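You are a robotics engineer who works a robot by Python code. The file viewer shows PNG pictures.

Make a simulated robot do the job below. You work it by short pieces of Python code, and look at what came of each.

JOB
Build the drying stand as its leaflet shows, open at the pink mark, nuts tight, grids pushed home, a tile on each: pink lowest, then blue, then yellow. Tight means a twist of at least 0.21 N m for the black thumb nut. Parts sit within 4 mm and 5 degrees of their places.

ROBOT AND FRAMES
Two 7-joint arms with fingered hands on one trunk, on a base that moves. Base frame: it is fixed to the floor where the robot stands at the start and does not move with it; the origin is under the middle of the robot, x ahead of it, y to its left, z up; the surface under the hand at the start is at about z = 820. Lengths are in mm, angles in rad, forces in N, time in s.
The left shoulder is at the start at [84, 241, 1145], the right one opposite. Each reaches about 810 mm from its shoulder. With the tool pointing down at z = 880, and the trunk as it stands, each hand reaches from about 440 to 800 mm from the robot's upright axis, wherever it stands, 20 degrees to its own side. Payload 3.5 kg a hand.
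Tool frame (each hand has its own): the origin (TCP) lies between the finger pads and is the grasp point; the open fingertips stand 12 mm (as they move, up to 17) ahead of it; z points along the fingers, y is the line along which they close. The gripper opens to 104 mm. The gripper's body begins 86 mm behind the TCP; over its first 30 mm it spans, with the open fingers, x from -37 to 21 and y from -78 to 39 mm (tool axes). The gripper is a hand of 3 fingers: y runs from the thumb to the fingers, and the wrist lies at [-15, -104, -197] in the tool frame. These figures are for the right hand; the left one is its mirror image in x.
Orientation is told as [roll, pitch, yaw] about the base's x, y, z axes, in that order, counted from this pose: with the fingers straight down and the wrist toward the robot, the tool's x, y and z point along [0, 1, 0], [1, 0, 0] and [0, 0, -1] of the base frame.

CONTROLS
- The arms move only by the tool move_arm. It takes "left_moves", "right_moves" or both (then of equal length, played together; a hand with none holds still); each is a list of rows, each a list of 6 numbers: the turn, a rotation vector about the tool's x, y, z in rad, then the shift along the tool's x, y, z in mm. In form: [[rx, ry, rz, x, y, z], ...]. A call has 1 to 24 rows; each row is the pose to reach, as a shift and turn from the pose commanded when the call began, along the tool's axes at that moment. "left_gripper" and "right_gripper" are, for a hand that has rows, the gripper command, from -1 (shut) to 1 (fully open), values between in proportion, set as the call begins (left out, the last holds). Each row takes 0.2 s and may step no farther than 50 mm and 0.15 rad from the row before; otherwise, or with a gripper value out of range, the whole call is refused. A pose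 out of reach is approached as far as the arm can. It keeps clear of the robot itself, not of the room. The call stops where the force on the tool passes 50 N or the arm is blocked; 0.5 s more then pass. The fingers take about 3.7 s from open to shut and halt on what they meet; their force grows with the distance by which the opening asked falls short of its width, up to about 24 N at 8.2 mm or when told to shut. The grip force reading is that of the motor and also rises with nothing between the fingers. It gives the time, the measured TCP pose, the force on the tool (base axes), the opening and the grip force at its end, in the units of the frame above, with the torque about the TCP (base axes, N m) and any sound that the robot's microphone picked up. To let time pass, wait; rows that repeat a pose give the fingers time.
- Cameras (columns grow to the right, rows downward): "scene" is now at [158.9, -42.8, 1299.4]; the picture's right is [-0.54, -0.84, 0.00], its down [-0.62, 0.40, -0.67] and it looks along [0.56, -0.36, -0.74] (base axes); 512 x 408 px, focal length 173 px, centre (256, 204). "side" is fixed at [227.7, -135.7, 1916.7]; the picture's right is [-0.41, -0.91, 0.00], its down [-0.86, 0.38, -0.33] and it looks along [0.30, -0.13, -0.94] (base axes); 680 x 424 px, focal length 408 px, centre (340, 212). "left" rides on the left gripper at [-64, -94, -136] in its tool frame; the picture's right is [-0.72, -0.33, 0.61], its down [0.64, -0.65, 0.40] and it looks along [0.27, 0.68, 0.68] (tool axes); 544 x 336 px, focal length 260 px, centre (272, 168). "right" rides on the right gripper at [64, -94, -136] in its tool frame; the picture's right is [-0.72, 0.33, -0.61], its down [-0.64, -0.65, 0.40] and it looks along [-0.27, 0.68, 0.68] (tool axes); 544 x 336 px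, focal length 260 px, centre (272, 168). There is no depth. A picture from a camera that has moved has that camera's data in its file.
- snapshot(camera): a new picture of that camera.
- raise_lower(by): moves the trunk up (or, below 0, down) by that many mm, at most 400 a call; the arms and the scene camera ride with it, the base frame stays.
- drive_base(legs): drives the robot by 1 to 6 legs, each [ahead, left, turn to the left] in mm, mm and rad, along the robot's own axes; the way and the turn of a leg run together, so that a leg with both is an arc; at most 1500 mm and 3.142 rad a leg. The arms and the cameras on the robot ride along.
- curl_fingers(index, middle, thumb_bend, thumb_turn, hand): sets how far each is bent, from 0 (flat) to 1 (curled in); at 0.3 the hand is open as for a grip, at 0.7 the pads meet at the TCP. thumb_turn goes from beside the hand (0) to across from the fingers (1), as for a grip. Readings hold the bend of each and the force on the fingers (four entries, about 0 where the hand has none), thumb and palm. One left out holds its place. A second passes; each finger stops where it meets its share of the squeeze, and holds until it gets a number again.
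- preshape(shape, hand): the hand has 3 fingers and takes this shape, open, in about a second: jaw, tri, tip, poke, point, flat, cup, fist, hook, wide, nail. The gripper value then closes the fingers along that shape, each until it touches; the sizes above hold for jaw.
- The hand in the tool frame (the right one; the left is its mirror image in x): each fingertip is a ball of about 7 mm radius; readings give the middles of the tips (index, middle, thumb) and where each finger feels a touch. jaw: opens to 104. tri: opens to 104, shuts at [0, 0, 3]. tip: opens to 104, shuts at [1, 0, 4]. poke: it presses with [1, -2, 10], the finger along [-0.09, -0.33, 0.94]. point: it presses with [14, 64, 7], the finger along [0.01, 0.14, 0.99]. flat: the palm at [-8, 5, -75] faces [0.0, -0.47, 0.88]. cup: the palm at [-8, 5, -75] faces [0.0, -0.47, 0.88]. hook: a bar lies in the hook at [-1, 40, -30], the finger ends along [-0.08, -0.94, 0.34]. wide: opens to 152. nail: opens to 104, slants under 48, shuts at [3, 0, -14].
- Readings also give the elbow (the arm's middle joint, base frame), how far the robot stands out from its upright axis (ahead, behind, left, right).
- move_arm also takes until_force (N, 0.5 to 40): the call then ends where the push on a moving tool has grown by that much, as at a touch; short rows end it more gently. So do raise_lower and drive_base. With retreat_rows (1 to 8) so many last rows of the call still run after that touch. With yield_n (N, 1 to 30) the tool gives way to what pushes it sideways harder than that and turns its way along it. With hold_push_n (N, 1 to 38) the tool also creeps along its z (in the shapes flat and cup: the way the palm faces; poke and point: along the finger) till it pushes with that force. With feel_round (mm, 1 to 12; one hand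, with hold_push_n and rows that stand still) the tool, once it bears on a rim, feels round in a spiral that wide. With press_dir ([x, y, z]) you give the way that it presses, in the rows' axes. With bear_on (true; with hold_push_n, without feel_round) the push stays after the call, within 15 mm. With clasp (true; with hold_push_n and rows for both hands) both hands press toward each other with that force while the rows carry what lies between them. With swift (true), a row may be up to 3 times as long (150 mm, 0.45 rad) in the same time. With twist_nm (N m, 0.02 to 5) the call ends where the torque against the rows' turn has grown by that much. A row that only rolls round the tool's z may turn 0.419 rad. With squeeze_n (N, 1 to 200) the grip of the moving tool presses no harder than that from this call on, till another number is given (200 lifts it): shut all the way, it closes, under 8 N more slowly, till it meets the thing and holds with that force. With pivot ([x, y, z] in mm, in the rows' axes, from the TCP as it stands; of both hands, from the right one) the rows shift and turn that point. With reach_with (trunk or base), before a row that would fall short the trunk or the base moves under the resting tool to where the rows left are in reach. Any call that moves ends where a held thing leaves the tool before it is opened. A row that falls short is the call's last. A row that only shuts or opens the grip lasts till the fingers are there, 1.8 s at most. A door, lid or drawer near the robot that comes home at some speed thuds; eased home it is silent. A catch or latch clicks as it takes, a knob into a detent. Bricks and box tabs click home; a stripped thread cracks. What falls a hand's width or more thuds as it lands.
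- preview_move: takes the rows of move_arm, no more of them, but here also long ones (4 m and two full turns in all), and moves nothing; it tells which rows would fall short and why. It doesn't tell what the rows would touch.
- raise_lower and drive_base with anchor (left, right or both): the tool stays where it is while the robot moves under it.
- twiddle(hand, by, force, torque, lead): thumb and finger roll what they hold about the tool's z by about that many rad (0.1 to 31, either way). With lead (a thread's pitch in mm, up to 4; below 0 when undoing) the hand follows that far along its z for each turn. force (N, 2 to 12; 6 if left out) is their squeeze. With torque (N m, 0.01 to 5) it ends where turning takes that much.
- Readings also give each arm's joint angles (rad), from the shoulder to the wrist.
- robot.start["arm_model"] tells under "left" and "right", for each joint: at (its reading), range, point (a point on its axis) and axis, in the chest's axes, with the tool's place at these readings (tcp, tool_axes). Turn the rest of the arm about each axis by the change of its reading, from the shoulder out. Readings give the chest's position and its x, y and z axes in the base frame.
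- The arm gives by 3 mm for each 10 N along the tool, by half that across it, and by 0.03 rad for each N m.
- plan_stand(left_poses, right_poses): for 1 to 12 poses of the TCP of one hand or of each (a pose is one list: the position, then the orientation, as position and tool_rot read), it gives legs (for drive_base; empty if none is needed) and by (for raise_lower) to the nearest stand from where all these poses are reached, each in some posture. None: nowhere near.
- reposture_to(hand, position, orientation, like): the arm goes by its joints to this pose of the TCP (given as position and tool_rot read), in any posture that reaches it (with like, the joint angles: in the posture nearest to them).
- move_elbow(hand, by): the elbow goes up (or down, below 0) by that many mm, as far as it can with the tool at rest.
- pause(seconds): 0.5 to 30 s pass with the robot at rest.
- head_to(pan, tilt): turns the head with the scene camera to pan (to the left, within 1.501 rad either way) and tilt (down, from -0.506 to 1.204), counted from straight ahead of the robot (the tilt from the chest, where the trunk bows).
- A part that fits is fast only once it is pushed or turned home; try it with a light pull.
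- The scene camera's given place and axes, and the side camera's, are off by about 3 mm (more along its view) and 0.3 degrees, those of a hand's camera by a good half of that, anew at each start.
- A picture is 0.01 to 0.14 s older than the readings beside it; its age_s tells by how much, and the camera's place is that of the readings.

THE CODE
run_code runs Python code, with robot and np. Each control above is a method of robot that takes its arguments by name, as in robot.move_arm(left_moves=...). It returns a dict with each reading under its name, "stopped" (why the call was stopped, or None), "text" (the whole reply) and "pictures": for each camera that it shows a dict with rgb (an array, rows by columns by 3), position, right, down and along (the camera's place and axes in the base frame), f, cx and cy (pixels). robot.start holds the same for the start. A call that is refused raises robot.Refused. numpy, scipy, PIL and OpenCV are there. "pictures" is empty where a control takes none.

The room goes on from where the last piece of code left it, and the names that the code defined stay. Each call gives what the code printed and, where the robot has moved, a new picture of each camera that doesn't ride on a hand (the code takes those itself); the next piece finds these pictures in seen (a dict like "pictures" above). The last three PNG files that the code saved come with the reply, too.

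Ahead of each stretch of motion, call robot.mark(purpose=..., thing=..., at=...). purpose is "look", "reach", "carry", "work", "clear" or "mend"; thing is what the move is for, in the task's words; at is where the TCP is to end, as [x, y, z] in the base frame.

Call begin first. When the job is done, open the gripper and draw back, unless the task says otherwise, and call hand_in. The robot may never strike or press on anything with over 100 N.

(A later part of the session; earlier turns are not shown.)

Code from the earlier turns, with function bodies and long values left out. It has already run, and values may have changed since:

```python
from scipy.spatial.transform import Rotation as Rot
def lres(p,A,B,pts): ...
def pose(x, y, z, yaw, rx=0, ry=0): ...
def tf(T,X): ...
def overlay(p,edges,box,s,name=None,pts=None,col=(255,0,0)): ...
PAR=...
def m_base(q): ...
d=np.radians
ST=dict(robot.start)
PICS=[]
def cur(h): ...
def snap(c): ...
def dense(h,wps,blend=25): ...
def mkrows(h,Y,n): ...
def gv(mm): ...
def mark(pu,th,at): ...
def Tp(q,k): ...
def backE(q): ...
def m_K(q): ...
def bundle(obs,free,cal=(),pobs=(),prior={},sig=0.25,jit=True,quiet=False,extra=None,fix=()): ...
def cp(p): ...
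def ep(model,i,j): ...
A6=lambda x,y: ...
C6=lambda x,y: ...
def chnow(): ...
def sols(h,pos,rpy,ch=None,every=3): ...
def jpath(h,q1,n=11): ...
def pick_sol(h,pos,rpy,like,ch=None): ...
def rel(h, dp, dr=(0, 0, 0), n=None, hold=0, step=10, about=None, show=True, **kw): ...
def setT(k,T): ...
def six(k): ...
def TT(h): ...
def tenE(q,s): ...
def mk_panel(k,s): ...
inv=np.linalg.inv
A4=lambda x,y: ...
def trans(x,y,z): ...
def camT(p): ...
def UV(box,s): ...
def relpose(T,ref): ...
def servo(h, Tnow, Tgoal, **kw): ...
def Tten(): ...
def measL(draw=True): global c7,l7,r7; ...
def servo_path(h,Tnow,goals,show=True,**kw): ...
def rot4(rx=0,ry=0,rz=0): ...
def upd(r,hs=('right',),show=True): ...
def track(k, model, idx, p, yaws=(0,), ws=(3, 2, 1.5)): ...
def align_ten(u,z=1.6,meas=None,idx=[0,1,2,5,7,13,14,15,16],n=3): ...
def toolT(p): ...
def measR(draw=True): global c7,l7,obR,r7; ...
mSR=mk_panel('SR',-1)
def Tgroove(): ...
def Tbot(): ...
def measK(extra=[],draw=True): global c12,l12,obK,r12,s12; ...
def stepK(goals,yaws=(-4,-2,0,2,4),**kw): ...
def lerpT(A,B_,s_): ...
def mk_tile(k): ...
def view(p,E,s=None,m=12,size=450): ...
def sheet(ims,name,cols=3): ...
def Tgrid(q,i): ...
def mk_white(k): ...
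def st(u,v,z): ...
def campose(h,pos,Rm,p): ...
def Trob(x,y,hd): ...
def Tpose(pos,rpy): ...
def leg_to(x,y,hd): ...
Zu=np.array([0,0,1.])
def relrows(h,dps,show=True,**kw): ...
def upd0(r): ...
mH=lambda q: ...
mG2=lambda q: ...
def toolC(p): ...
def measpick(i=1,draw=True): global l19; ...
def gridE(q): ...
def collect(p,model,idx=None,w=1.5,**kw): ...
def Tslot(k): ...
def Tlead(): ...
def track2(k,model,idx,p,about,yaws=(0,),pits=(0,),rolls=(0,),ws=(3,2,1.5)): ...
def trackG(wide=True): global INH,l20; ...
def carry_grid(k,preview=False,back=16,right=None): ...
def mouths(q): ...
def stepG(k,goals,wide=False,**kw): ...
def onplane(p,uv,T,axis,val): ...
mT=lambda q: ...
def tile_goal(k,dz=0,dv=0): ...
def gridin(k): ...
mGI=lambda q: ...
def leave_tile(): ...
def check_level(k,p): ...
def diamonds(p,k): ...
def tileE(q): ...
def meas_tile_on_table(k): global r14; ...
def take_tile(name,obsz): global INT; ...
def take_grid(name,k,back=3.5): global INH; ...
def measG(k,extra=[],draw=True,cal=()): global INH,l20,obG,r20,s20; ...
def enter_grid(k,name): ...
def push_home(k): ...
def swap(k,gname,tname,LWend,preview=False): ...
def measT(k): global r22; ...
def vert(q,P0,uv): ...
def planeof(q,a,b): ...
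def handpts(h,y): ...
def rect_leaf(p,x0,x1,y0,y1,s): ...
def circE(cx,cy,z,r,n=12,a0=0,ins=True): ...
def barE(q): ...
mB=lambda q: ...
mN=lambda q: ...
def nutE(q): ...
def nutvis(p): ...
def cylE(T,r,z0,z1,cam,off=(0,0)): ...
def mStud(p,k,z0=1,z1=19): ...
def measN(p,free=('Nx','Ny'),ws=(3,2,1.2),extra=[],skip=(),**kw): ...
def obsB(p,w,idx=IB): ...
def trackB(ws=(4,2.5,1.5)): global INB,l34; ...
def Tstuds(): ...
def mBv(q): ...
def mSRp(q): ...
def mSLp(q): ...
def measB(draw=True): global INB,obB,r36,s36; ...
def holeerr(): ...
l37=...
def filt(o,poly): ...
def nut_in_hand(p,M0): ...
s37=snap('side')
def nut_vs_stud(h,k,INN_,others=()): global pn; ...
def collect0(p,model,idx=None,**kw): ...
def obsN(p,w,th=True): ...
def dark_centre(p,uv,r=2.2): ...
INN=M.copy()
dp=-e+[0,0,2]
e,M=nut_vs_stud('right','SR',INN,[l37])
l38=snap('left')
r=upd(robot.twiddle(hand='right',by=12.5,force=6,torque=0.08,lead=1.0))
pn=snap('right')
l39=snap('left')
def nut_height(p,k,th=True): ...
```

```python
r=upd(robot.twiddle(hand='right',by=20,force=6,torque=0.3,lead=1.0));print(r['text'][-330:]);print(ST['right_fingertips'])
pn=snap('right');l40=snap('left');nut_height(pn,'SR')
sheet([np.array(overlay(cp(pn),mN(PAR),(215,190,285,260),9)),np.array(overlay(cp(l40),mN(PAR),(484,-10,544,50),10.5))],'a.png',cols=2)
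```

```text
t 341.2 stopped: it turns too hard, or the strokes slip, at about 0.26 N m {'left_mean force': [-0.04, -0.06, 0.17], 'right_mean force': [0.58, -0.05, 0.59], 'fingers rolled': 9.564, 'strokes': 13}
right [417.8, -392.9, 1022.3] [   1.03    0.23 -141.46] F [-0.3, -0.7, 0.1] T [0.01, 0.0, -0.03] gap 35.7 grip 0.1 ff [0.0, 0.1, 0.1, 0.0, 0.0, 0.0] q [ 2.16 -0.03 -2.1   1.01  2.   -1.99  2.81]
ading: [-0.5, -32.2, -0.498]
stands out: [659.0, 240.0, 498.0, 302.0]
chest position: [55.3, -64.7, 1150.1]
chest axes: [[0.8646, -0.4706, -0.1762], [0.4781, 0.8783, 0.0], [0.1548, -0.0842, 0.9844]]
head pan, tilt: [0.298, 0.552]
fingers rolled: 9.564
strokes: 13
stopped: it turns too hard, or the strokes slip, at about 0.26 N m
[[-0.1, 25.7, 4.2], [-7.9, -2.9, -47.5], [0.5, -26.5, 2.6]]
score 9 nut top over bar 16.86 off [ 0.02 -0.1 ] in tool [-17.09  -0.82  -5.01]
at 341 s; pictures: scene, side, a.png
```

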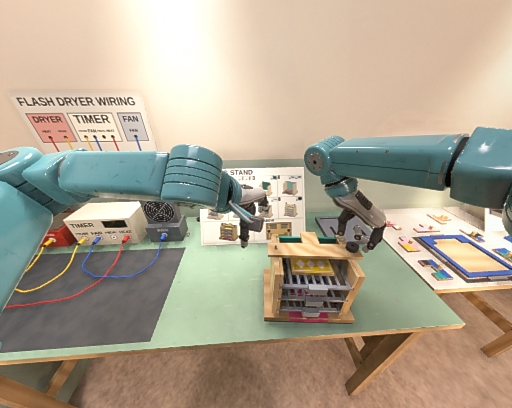

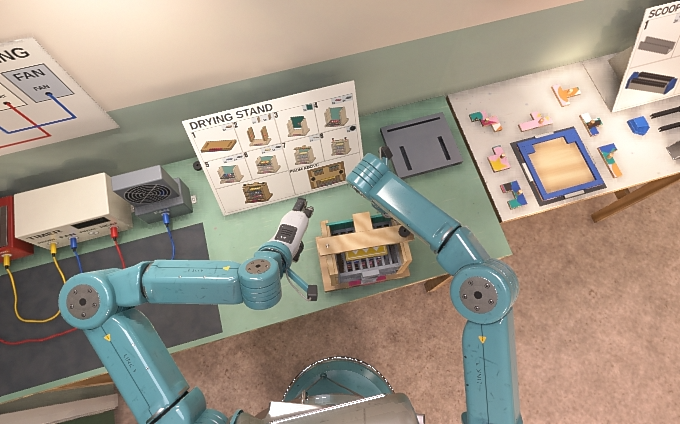

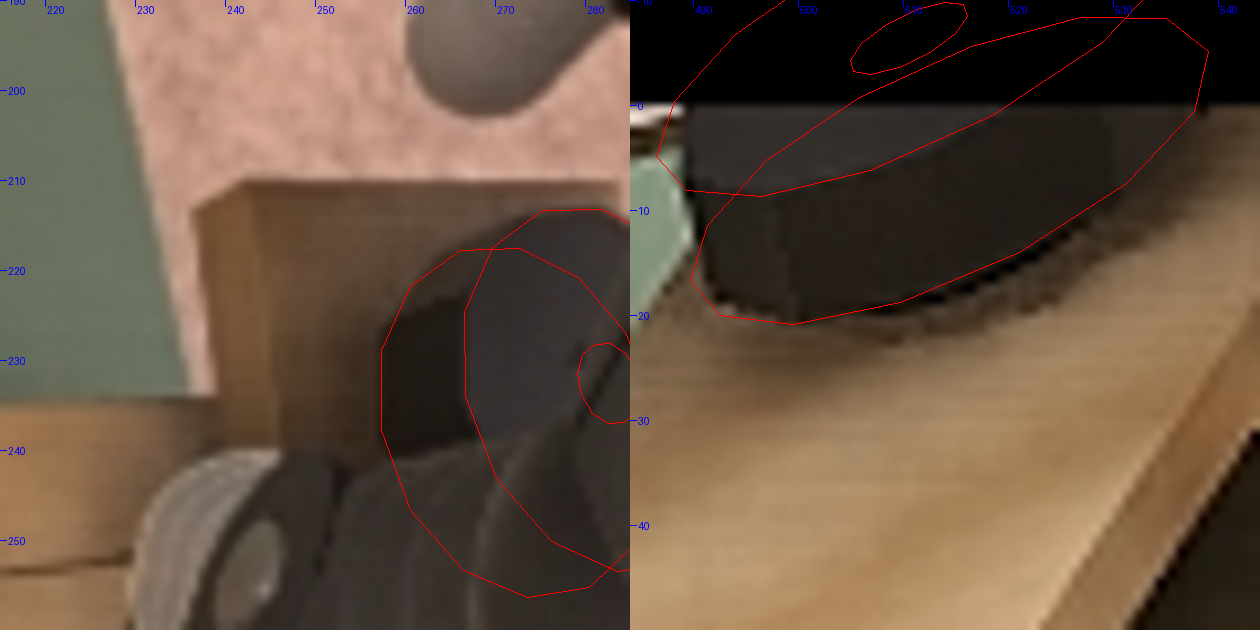

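```python
s40=snap('side');c40=snap('scene');r40=pn
A=np.array(l39['rgb'],float);B=np.array(l40['rgb'],float);B*=A.mean()/B.mean()
Dm=np.clip(128+2*(B-A),0,255).astype(np.uint8)
sheet([np.array(overlay(cp(l39),[],(300,0,544,336),2.6)),np.array(overlay(cp(l40),[],(300,0,544,336),2.6)),np.array(overlay({**cp(l40),'rgb':Dm},[],(300,0,544,336),2.6))],'a.png')
A=np.array(s37['rgb'],float);B=np.array(s40['rgb'],float);B*=A.mean()/B.mean();Dm=np.clip(128+2*(B-A),0,255).astype(np.uint8)
sheet([np.array(overlay(q_,[],(300,190,430,310),4.5)) for q_ in(cp(s37),cp(s40),{**cp(s40),'rgb':Dm})],'b.png')
overlay(cp(r40),mB(PAR)[:10]+mSR(PAR)[:4]+m_base(PAR)[:4],(0,0,544,336),2.4,'c.png')
print(r['text'])
```

```text
time: 341.2
left_position: [485.0, -160.4, 1063.6]
left_tool_rot: [-0.004, -0.212, -0.659]
left_contact_force: [0.6, 0.0, 0.4]
left_mean force: [-0.04, -0.06, 0.17]
left_torque: [0.03, 0.0, 0.02]
left_finger_gap: 94.0
left_grasp_force: 0.1
left_shape: jaw
left_bend: [0.33, 0.33, 0.35, 0.98]
left_finger forces: [0.0, 0.0, 0.0, 0.1, 0.1, 0.1]
left_fingertips: [[-6.6, 55.0, 3.6], [11.3, 56.1, 4.6], [0.1, -55.8, 3.0]]
left_joint angles: [2.005, 0.792, -1.506, 2.295, 1.033, -1.449, 1.384]
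left_elbow: [477.6, 201.1, 1205.0]
right_position: [417.8, -392.9, 1022.3]
right_tool_rot: [0.018, 0.004, -2.469]
right_contact_force: [-0.3, -0.7, 0.1]
right_mean force: [0.58, -0.05, 0.59]
right_torque: [0.01, 0.0, -0.03]
right_finger_gap: 35.7
right_grasp_force: 0.1
right_shape: tip
right_bend: [0.55, 0.93, 0.56, 1.0]
right_finger forces: [0.0, 0.1, 0.1, 0.0, 0.0, 0.0]
right_fingertips: [[-0.1, 25.7, 4.2], [-7.9, -2.9, -47.5], [0.5, -26.5, 2.6]]
right_joint angles: [2.164, -0.031, -2.105, 1.007, 2.004, -1.988, 2.81]
right_elbow: [217.9, -387.9, 1257.3]
trunk travel left (down, up): [-244.0, 510.0]
robot x, y, heading: [-0.5, -32.2, -0.498]
stands out: [659.0, 240.0, 498.0, 302.0]
chest position: [55.3, -64.7, 1150.1]
chest axes: [[0.8646, -0.4706, -0.1762], [0.4781, 0.8783, 0.0], [0.1548, -0.0842, 0.9844]]
head pan, tilt: [0.298, 0.552]
fingers rolled: 9.564
strokes: 13
stopped: it turns too hard, or the strokes slip, at about 0.26 N m
at 341 s; pictures: a.png, b.png, c.png
```

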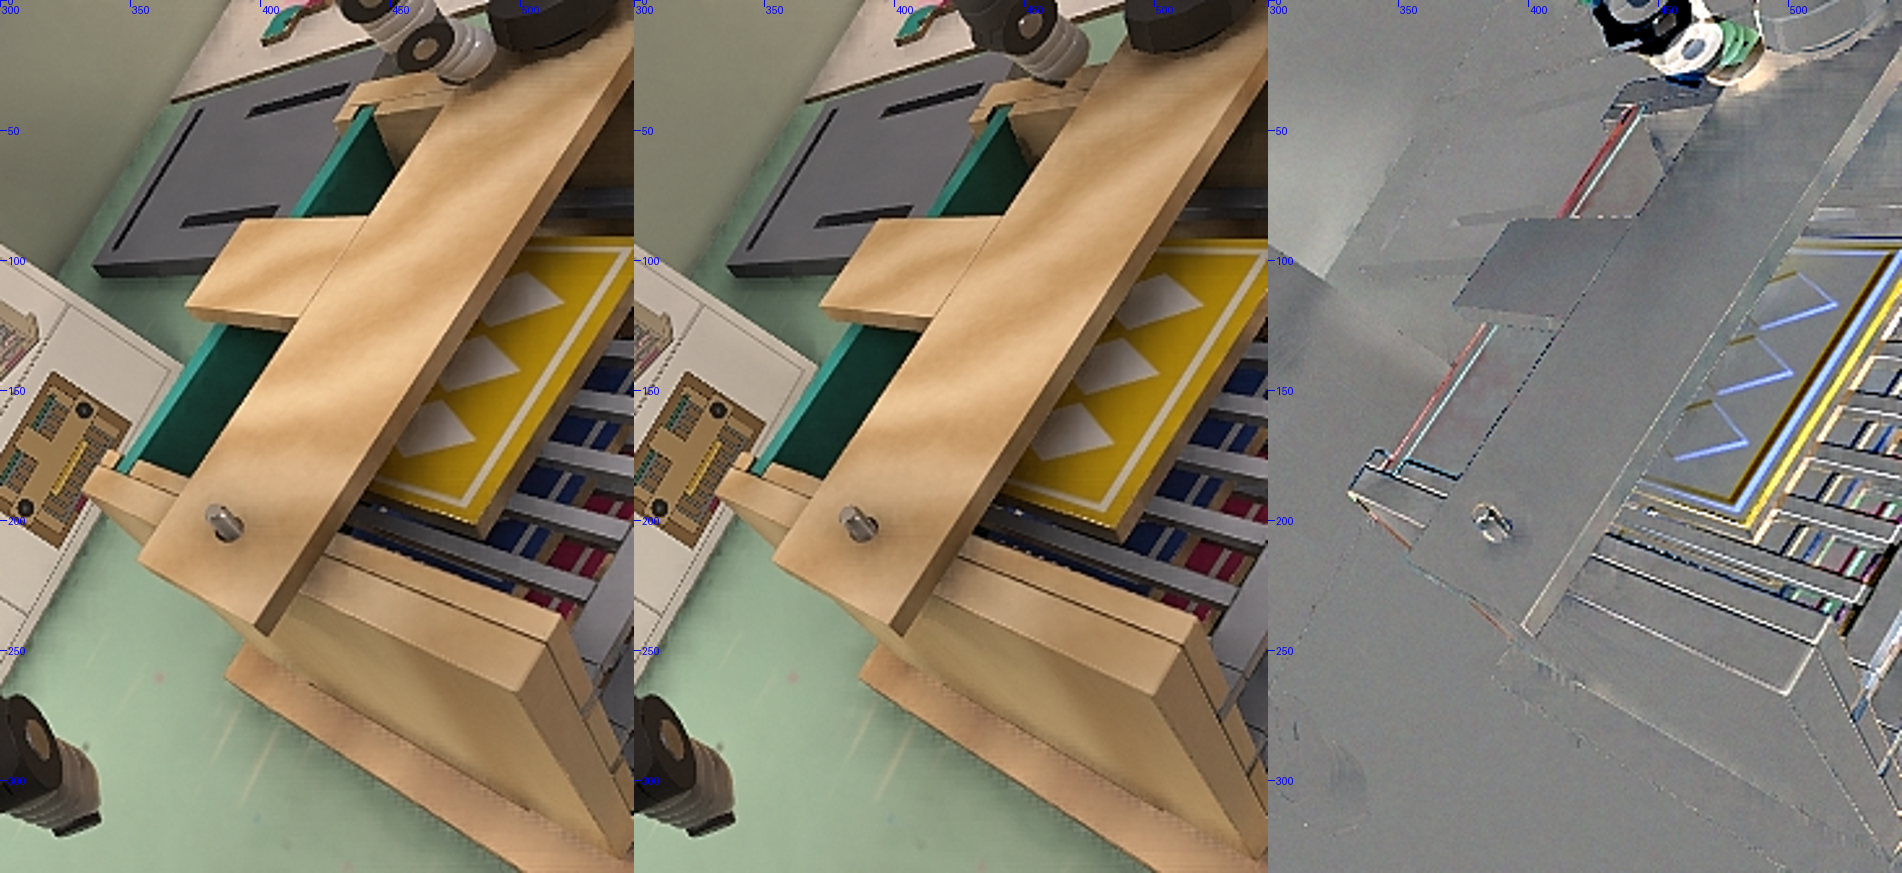

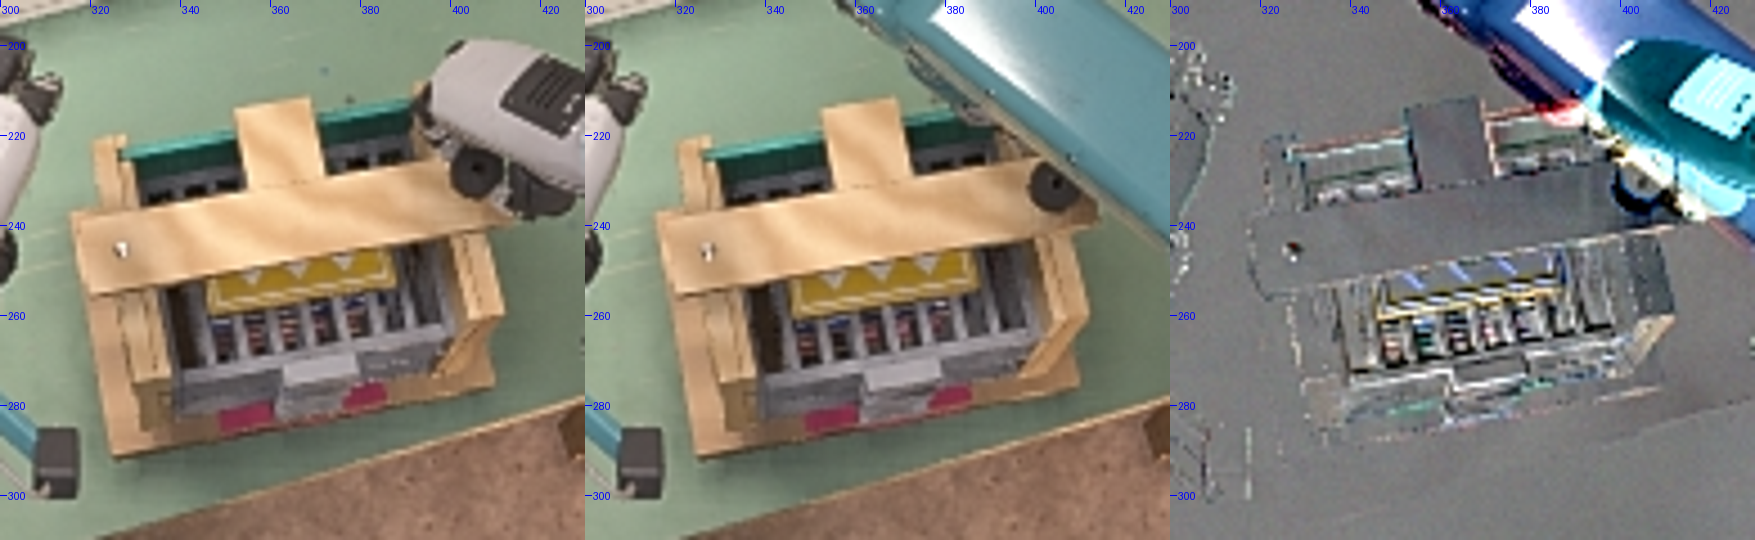

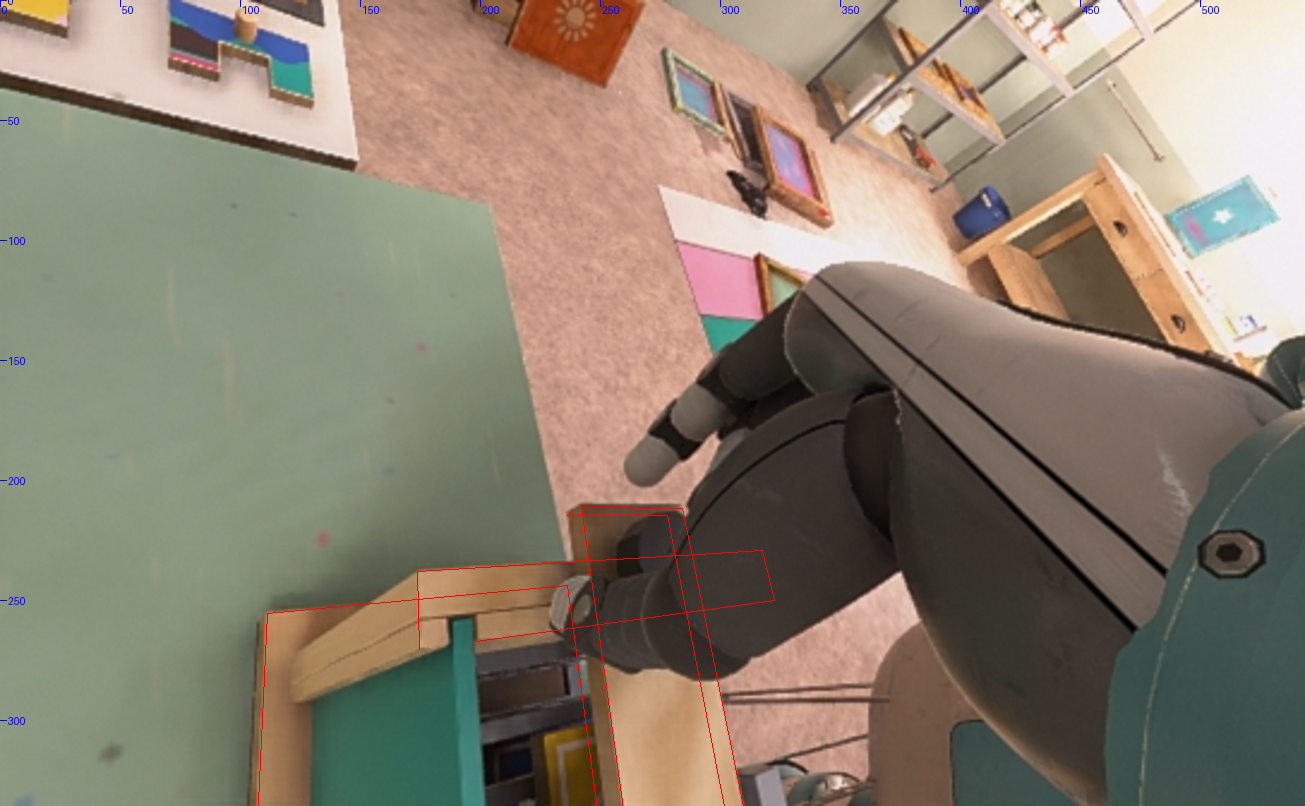

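```python
p0,Rc=cur('right');NRt=tf(Tp(PAR,'SR'),[0,0,23.5])
RW=[(p0+[0,0,14],[0,0,d(-134)]),(p0+[0,0,30],[0,0,d(-120)]),(NRt+[0,0,36],[0,0,d(-60)]),(NRt+[0,0,30],[0,0,d(15)])]
Y=dense('right',RW,10);print(len(Y));rows=mkrows('right',Y,24);print(robot.preview_move(right_moves=rows)['text'])
print(max(np.linalg.norm((Rot.from_rotvec(a[:3]).inv()*Rot.from_rotvec(b[:3])).as_rotvec()) for a,b in zip(rows[:-1],rows[1:])))
yl=np.r_[cur('left')[0],cur('left')[1].ravel()]
print(min(np.linalg.norm(handpts('left',yl)[:,None]-handpts('right',y)[None],axis=2).min() for y in Y[::10]))
```

```text
900
every row is in reach
right fingertips at the last pose, as now bent (base frame): [[433.0, -372.0, 1051.0], [407.0, -387.0, 1102.0], [384.0, -385.0, 1052.0]]
0.12256602556237464
119.3242967109902
at 341 s; pictures: scene, side
```

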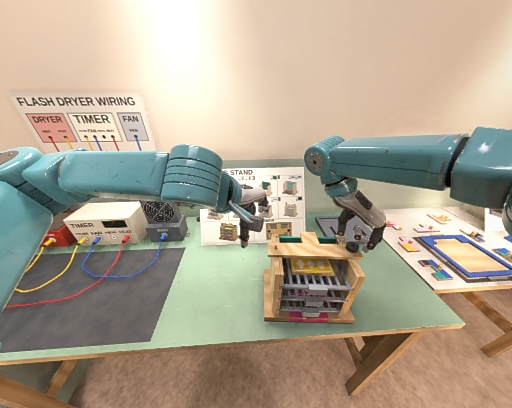

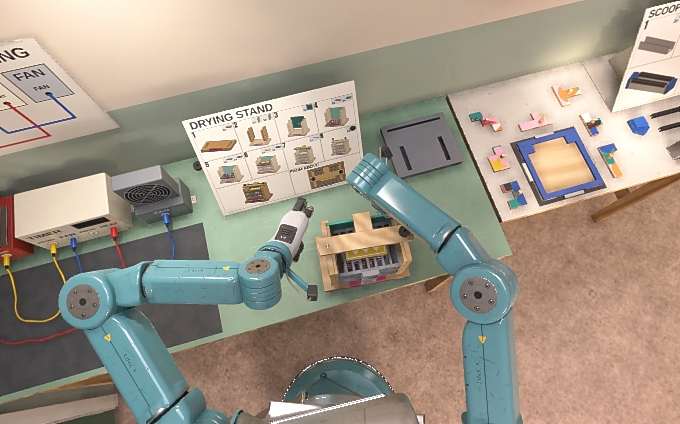

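```python
mark('mend','black thumb nut',NRt+[0,0,30])
r=upd(robot.move_arm(right_moves=rows))
if not r['stopped']:
    upd(robot.preshape(shape='jaw',hand='right'))
    pn=snap('right');nut_height(pn,'SR',False)
    overlay(cp(pn),mN(PAR)+mB(PAR)[:10]+mSRp(PAR),(100,60,340,300),4.5,'a.png')
```

```text
t 346.4 stopped: None {}
right [408.8, -378.3, 1055.0] [-0.23 -0.11 15.24] F [0.2, 0.4, -0.1] T [-0.01, 0.0, -0.05] gap 35.7 grip 0.1 ff [0.1, 0.0, 0.0, 0.0, 0.0, 0.1] q [ 2.22  0.74 -1.82  1.86  1.68 -0.94  0.39]
t 347.3 stopped: None {}
right [408.7, -378.4, 1055.0] [-0.34 -0.11 15.3 ] F [-0.1, 0.6, 0.4] T [0.01, 0.0, 0.01] gap 95.5 grip 0.1 ff [0.0, 0.0, 0.0, 0.0, 0.0, 0.1] q [ 2.22  0.74 -1.82  1.86  1.68 -0.94  0.39]
score 42 nut top over bar 15.91 off [ 0.04 -0.02] in tool [ 0.26 -1.32 29.07]
at 347 s; pictures: scene, side, a.png
```

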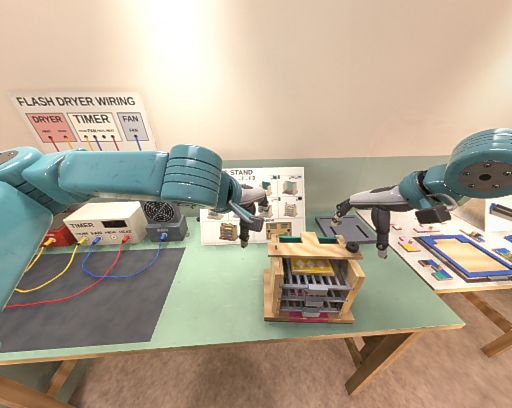

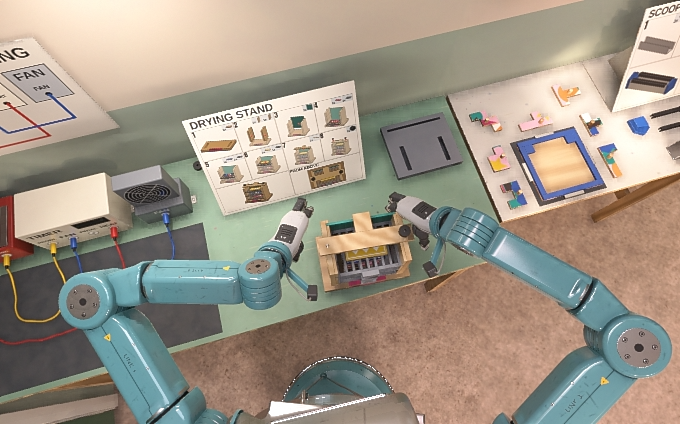

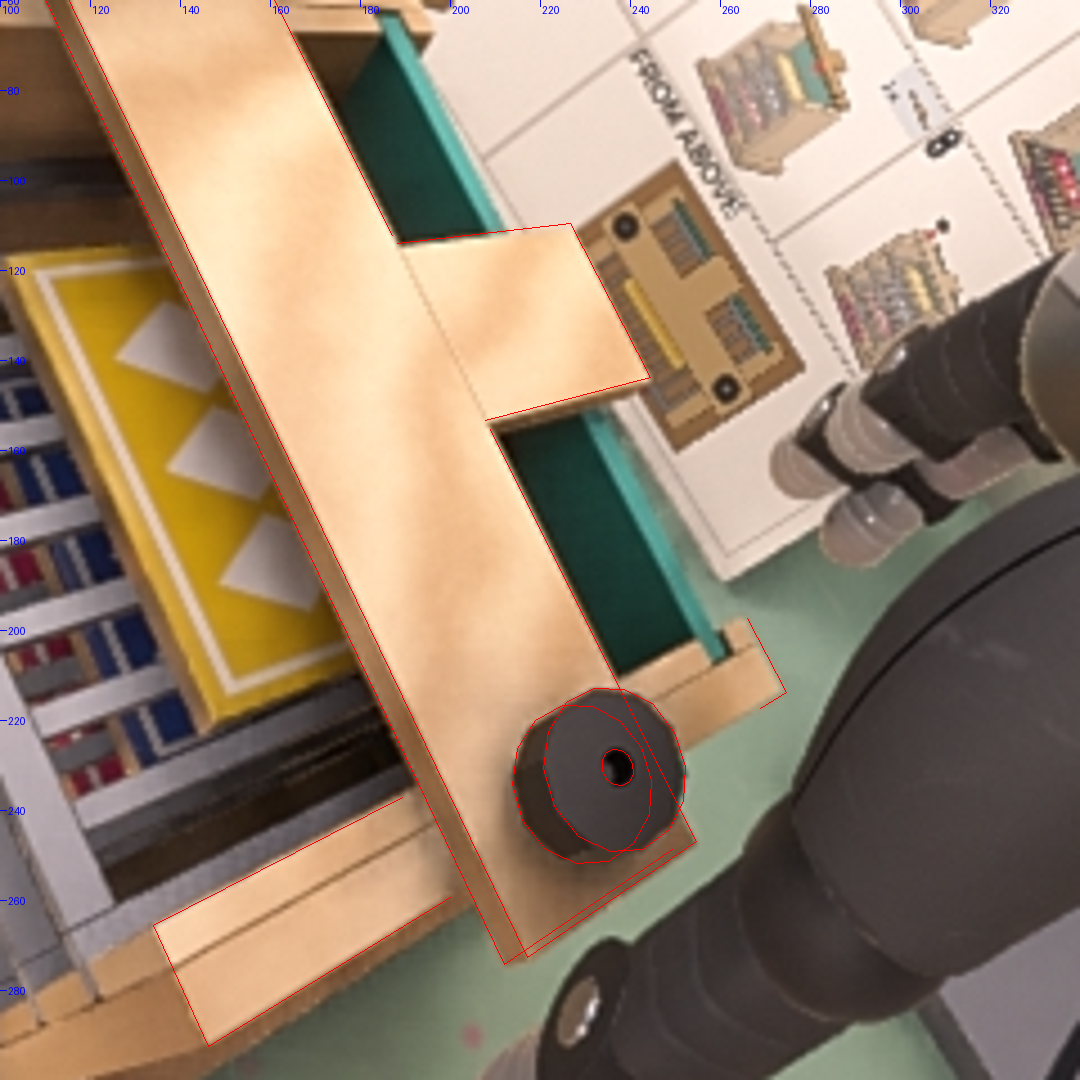

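```python
pN0=pn;lN0=snap('left')
p0,Rc=cur('right');dp=Rc@(tf(inv(toolC(pn)),Tp(PAR,'N')[:3,3])-[-2,0.1,-1.7]);lat=np.r_[dp[:2],0];print(dp)
mark('reach','black thumb nut',p0+dp)
relrows('right',[lat*min(1,f_*2)+dp[2]*Zu*f_ for f_ in(.08,.2,.33,.47,.6,.73,.85,.94,1)],right_gripper=gv(38))
pn=snap('right');nut_height(pn,'SR');x=tf(inv(toolC(pn)),Tp(PAR,'N')[:3,3])-[-2,0.1,-1.7];print(x)
if np.abs(x).max()<2.5:
    upd(robot.move_arm(right_moves=[[0,0,0]+[float(a) for a in x*.8]]*4,right_gripper=-1,squeeze_n=20));print(ST['right_fingertips'])
pn=snap('right');nut_height(pn,'SR');pN1=pn
overlay(cp(pn),[],(205,170,305,270),9,'a.png')
```

```text
[ -1.86   1.64 -30.78]
t 351.5 stopped: None {}
right [407.7, -377.0, 1024.3] [-0.34 -0.11 15.18] F [-0.1, 0.0, 0.3] T [-0.01, 0.0, 0.04] gap 38.5 grip 0.0 ff [0.0, 0.0, 0.0, 0.1, 0.0, 0.0] q [ 2.16  0.74 -1.85  1.9   1.59 -0.89  0.44]
score 31 nut top over bar 16.11 off [0.05 0.03] in tool [-2.08  0.06 -2.29]
[-0.08 -0.04 -0.59]
t 353.9 stopped: None {'left_mean force': [0.1, 0.06, 0.14], 'right_mean force': [-0.02, 0.41, 0.04], 'right_touch': [[3.7, 11.4, 4.1], [-9.4, 11.5, 4.0], [-1.0, -13.8, 3.3]]}
right [407.8, -376.9, 1024.3] [-0.34 -0.11 15.18] F [0.1, 1.7, -0.4] T [-0.01, 0.02, -0.06] gap 20.1 grip 20.2 ff [9.7, 5.7, 0.0, 0.0, 14.3, 0.0] q [ 2.16  0.74 -1.85  1.9   1.59 -0.89  0.45]
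[[6.6, 15.8, 3.2], [-10.5, 16.0, 4.1], [1.2, -19.3, 3.1]]
score 30 nut top over bar 16.19 off [0.03 0.05] in tool [-2.71 -0.19 -2.2 ]
at 354 s; pictures: scene, side, a.png
```

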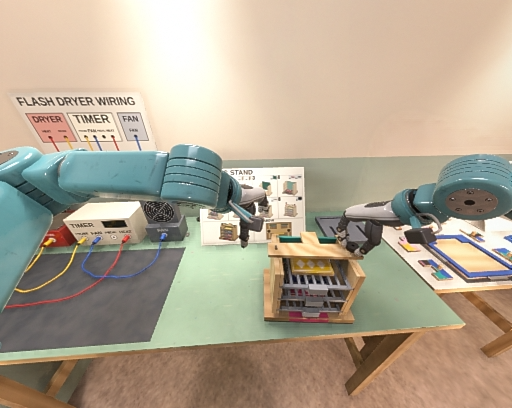

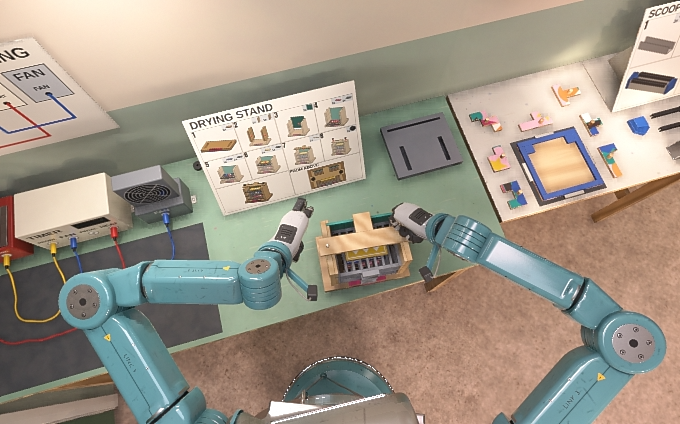

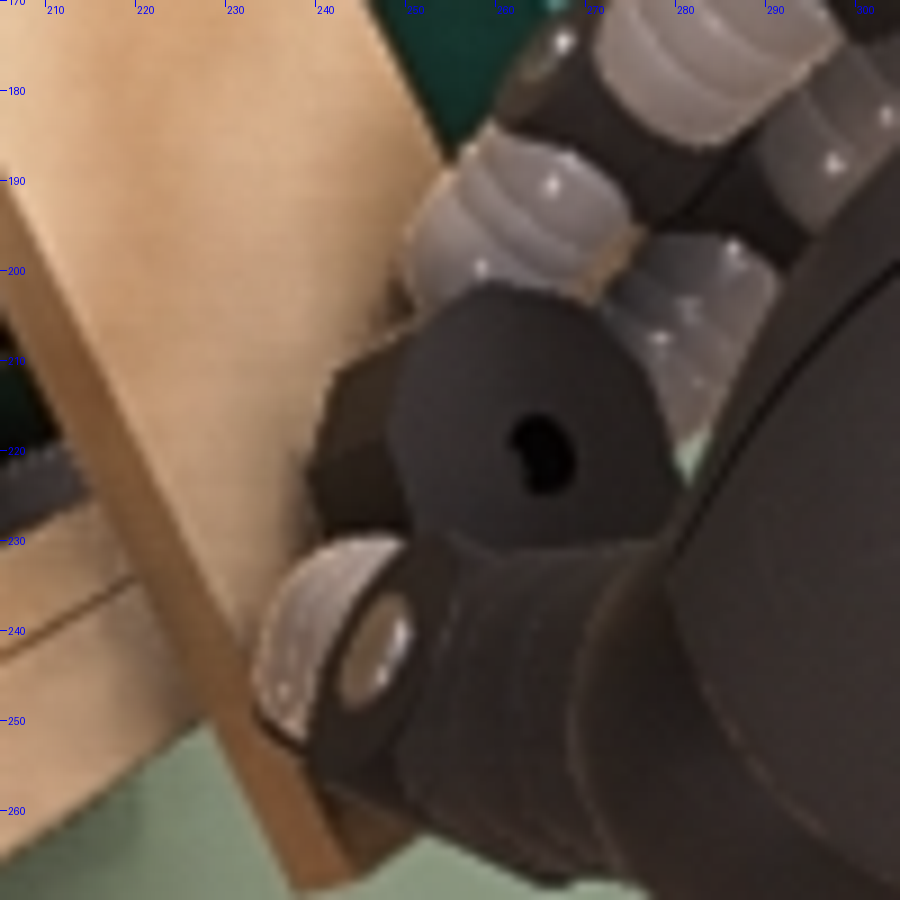

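```python
rs=[robot.snapshot(camera='right') for i in range(3)];print([x.get('right_torque') for x in rs],list(rs[0].keys()))
lN1=snap('left')
piv=[-2.4,0,3]
r=upd(robot.move_arm(right_moves=[[0,0,0.025*i,0,0,0] for i in range(1,19)],pivot=piv,twist_nm=0.28));print(ST['right_fingertips'])
pN2=snap('right');lN2=snap('left')
sheet([np.array(overlay(cp(p),[],(220,180,300,260),8)) for p in(pN1,pN2)]+[np.array(overlay(cp(p),[],(480,-10,544,54),10)) for p in(lN1,lN2)],'a.png',cols=2)
```

```text
[None, None, None] ['stopped', 'text', 'taken', 'pictures']
t 359.8 stopped: None {'right_touch': [[2.8, 10.2, 3.4], [-10.9, 13.2, 3.8], [-1.8, -13.6, 2.4]]}
right [407.3, -374.3, 1023.6] [  0.11  -0.23 -10.03] F [0.8, 2.0, 0.0] T [-0.02, 0.0, 0.27] gap 18.7 grip 20.3 ff [10.0, 9.6, 0.0, 0.0, 14.9, 0.0] q [ 2.27  0.66 -1.94  2.    1.34 -1.03  1.13]
[[5.5, 12.8, 2.7], [-12.0, 18.0, 3.1], [-1.4, -18.4, 3.4]]
at 360 s; pictures: scene, side, a.png
```

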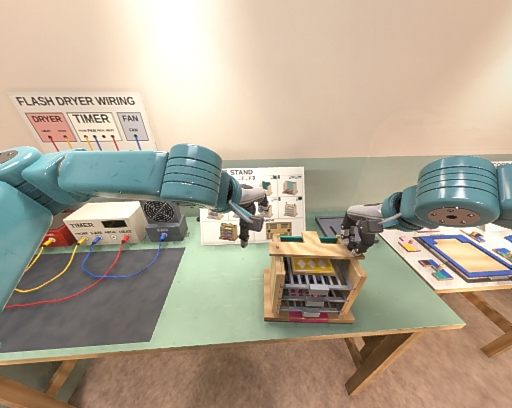

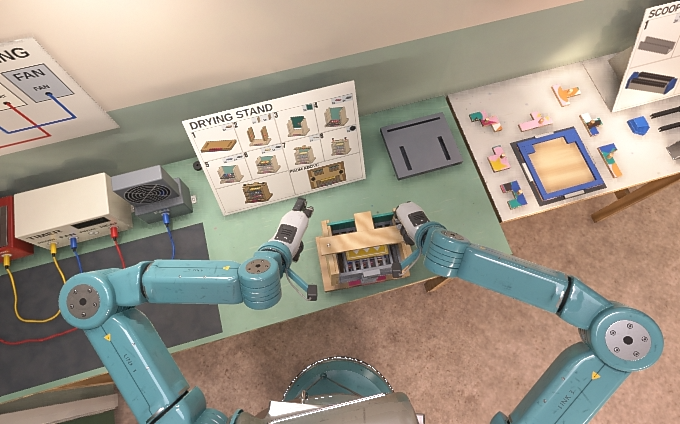

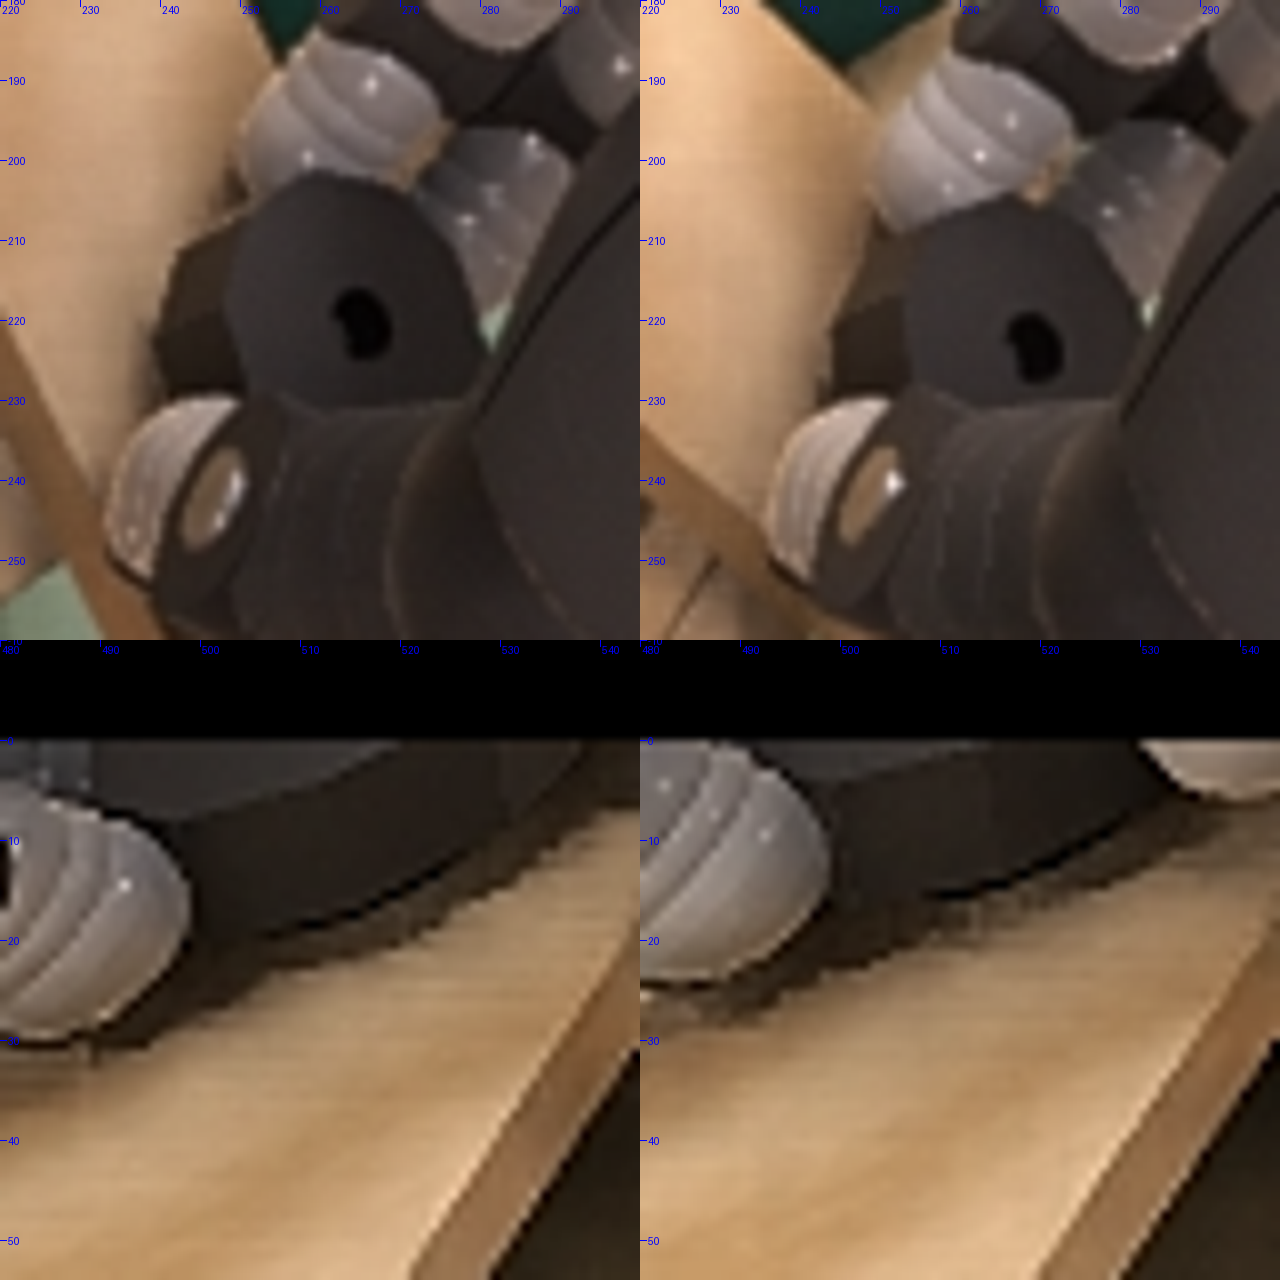

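```python
def mean_torque(h,n=3):
    Tq=[ST[h+'_torque']]
    for i in range(n):
        r=upd(robot.pause(seconds=0.5),show=False);Tq.append(r[h+'_torque'])
    print('torque z',[t[2] for t in Tq],'mean',np.mean(Tq,0).round(3),'force',r[h+'_mean force'],r[h+'_touch'])
    return np.mean(Tq,0)
mean_torque('right')
lN3=snap('left');pN3=snap('right');s41=snap('side');c41=snap('scene')
def diffim(a,b):
    A=np.array(a['rgb'],float);B=np.array(b['rgb'],float);B*=A.mean()/B.mean();return {**cp(b),'rgb':np.clip(128+2*(B-A),0,255).astype(np.uint8)}
sheet([np.array(overlay(q_,[],(300,0,544,336),2.6)) for q_ in(cp(lN1),cp(lN3),diffim(lN1,lN3))],'a.png')
sheet([np.array(overlay(q_,[],(300,190,430,320),4.5)) for q_ in(cp(s40),cp(s41),diffim(s40,s41))]+[np.array(overlay(q_,[],(255,205,385,335),4.5)) for q_ in(cp(c40),cp(c41),diffim(c40,c41))],'b.png')
def bright(p,g=3.2): return {**cp(p),'rgb':np.clip(np.array(p['rgb'],float)*g,0,255).astype(np.uint8)}
sheet([np.array(overlay(bright(p),[],(230,190,290,250),9)) for p in(pN1,pN2,pN3)]+[np.array(overlay(bright(p,4),[],(484,-10,544,50),9)) for p in(lN1,lN2,lN3)],'c.png')
```

```text
torque z [0.27, 0.14, 0.1, 0.12] mean [-0.01 -0.01  0.16] force [1.11, 2.07, -0.19] [[0.8, 4.8, 1.7], [-13.0, 11.5, 3.7], [0.5, -8.8, 2.0]]
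at 361 s; pictures: scene, side, a.png, b.png, c.png
```

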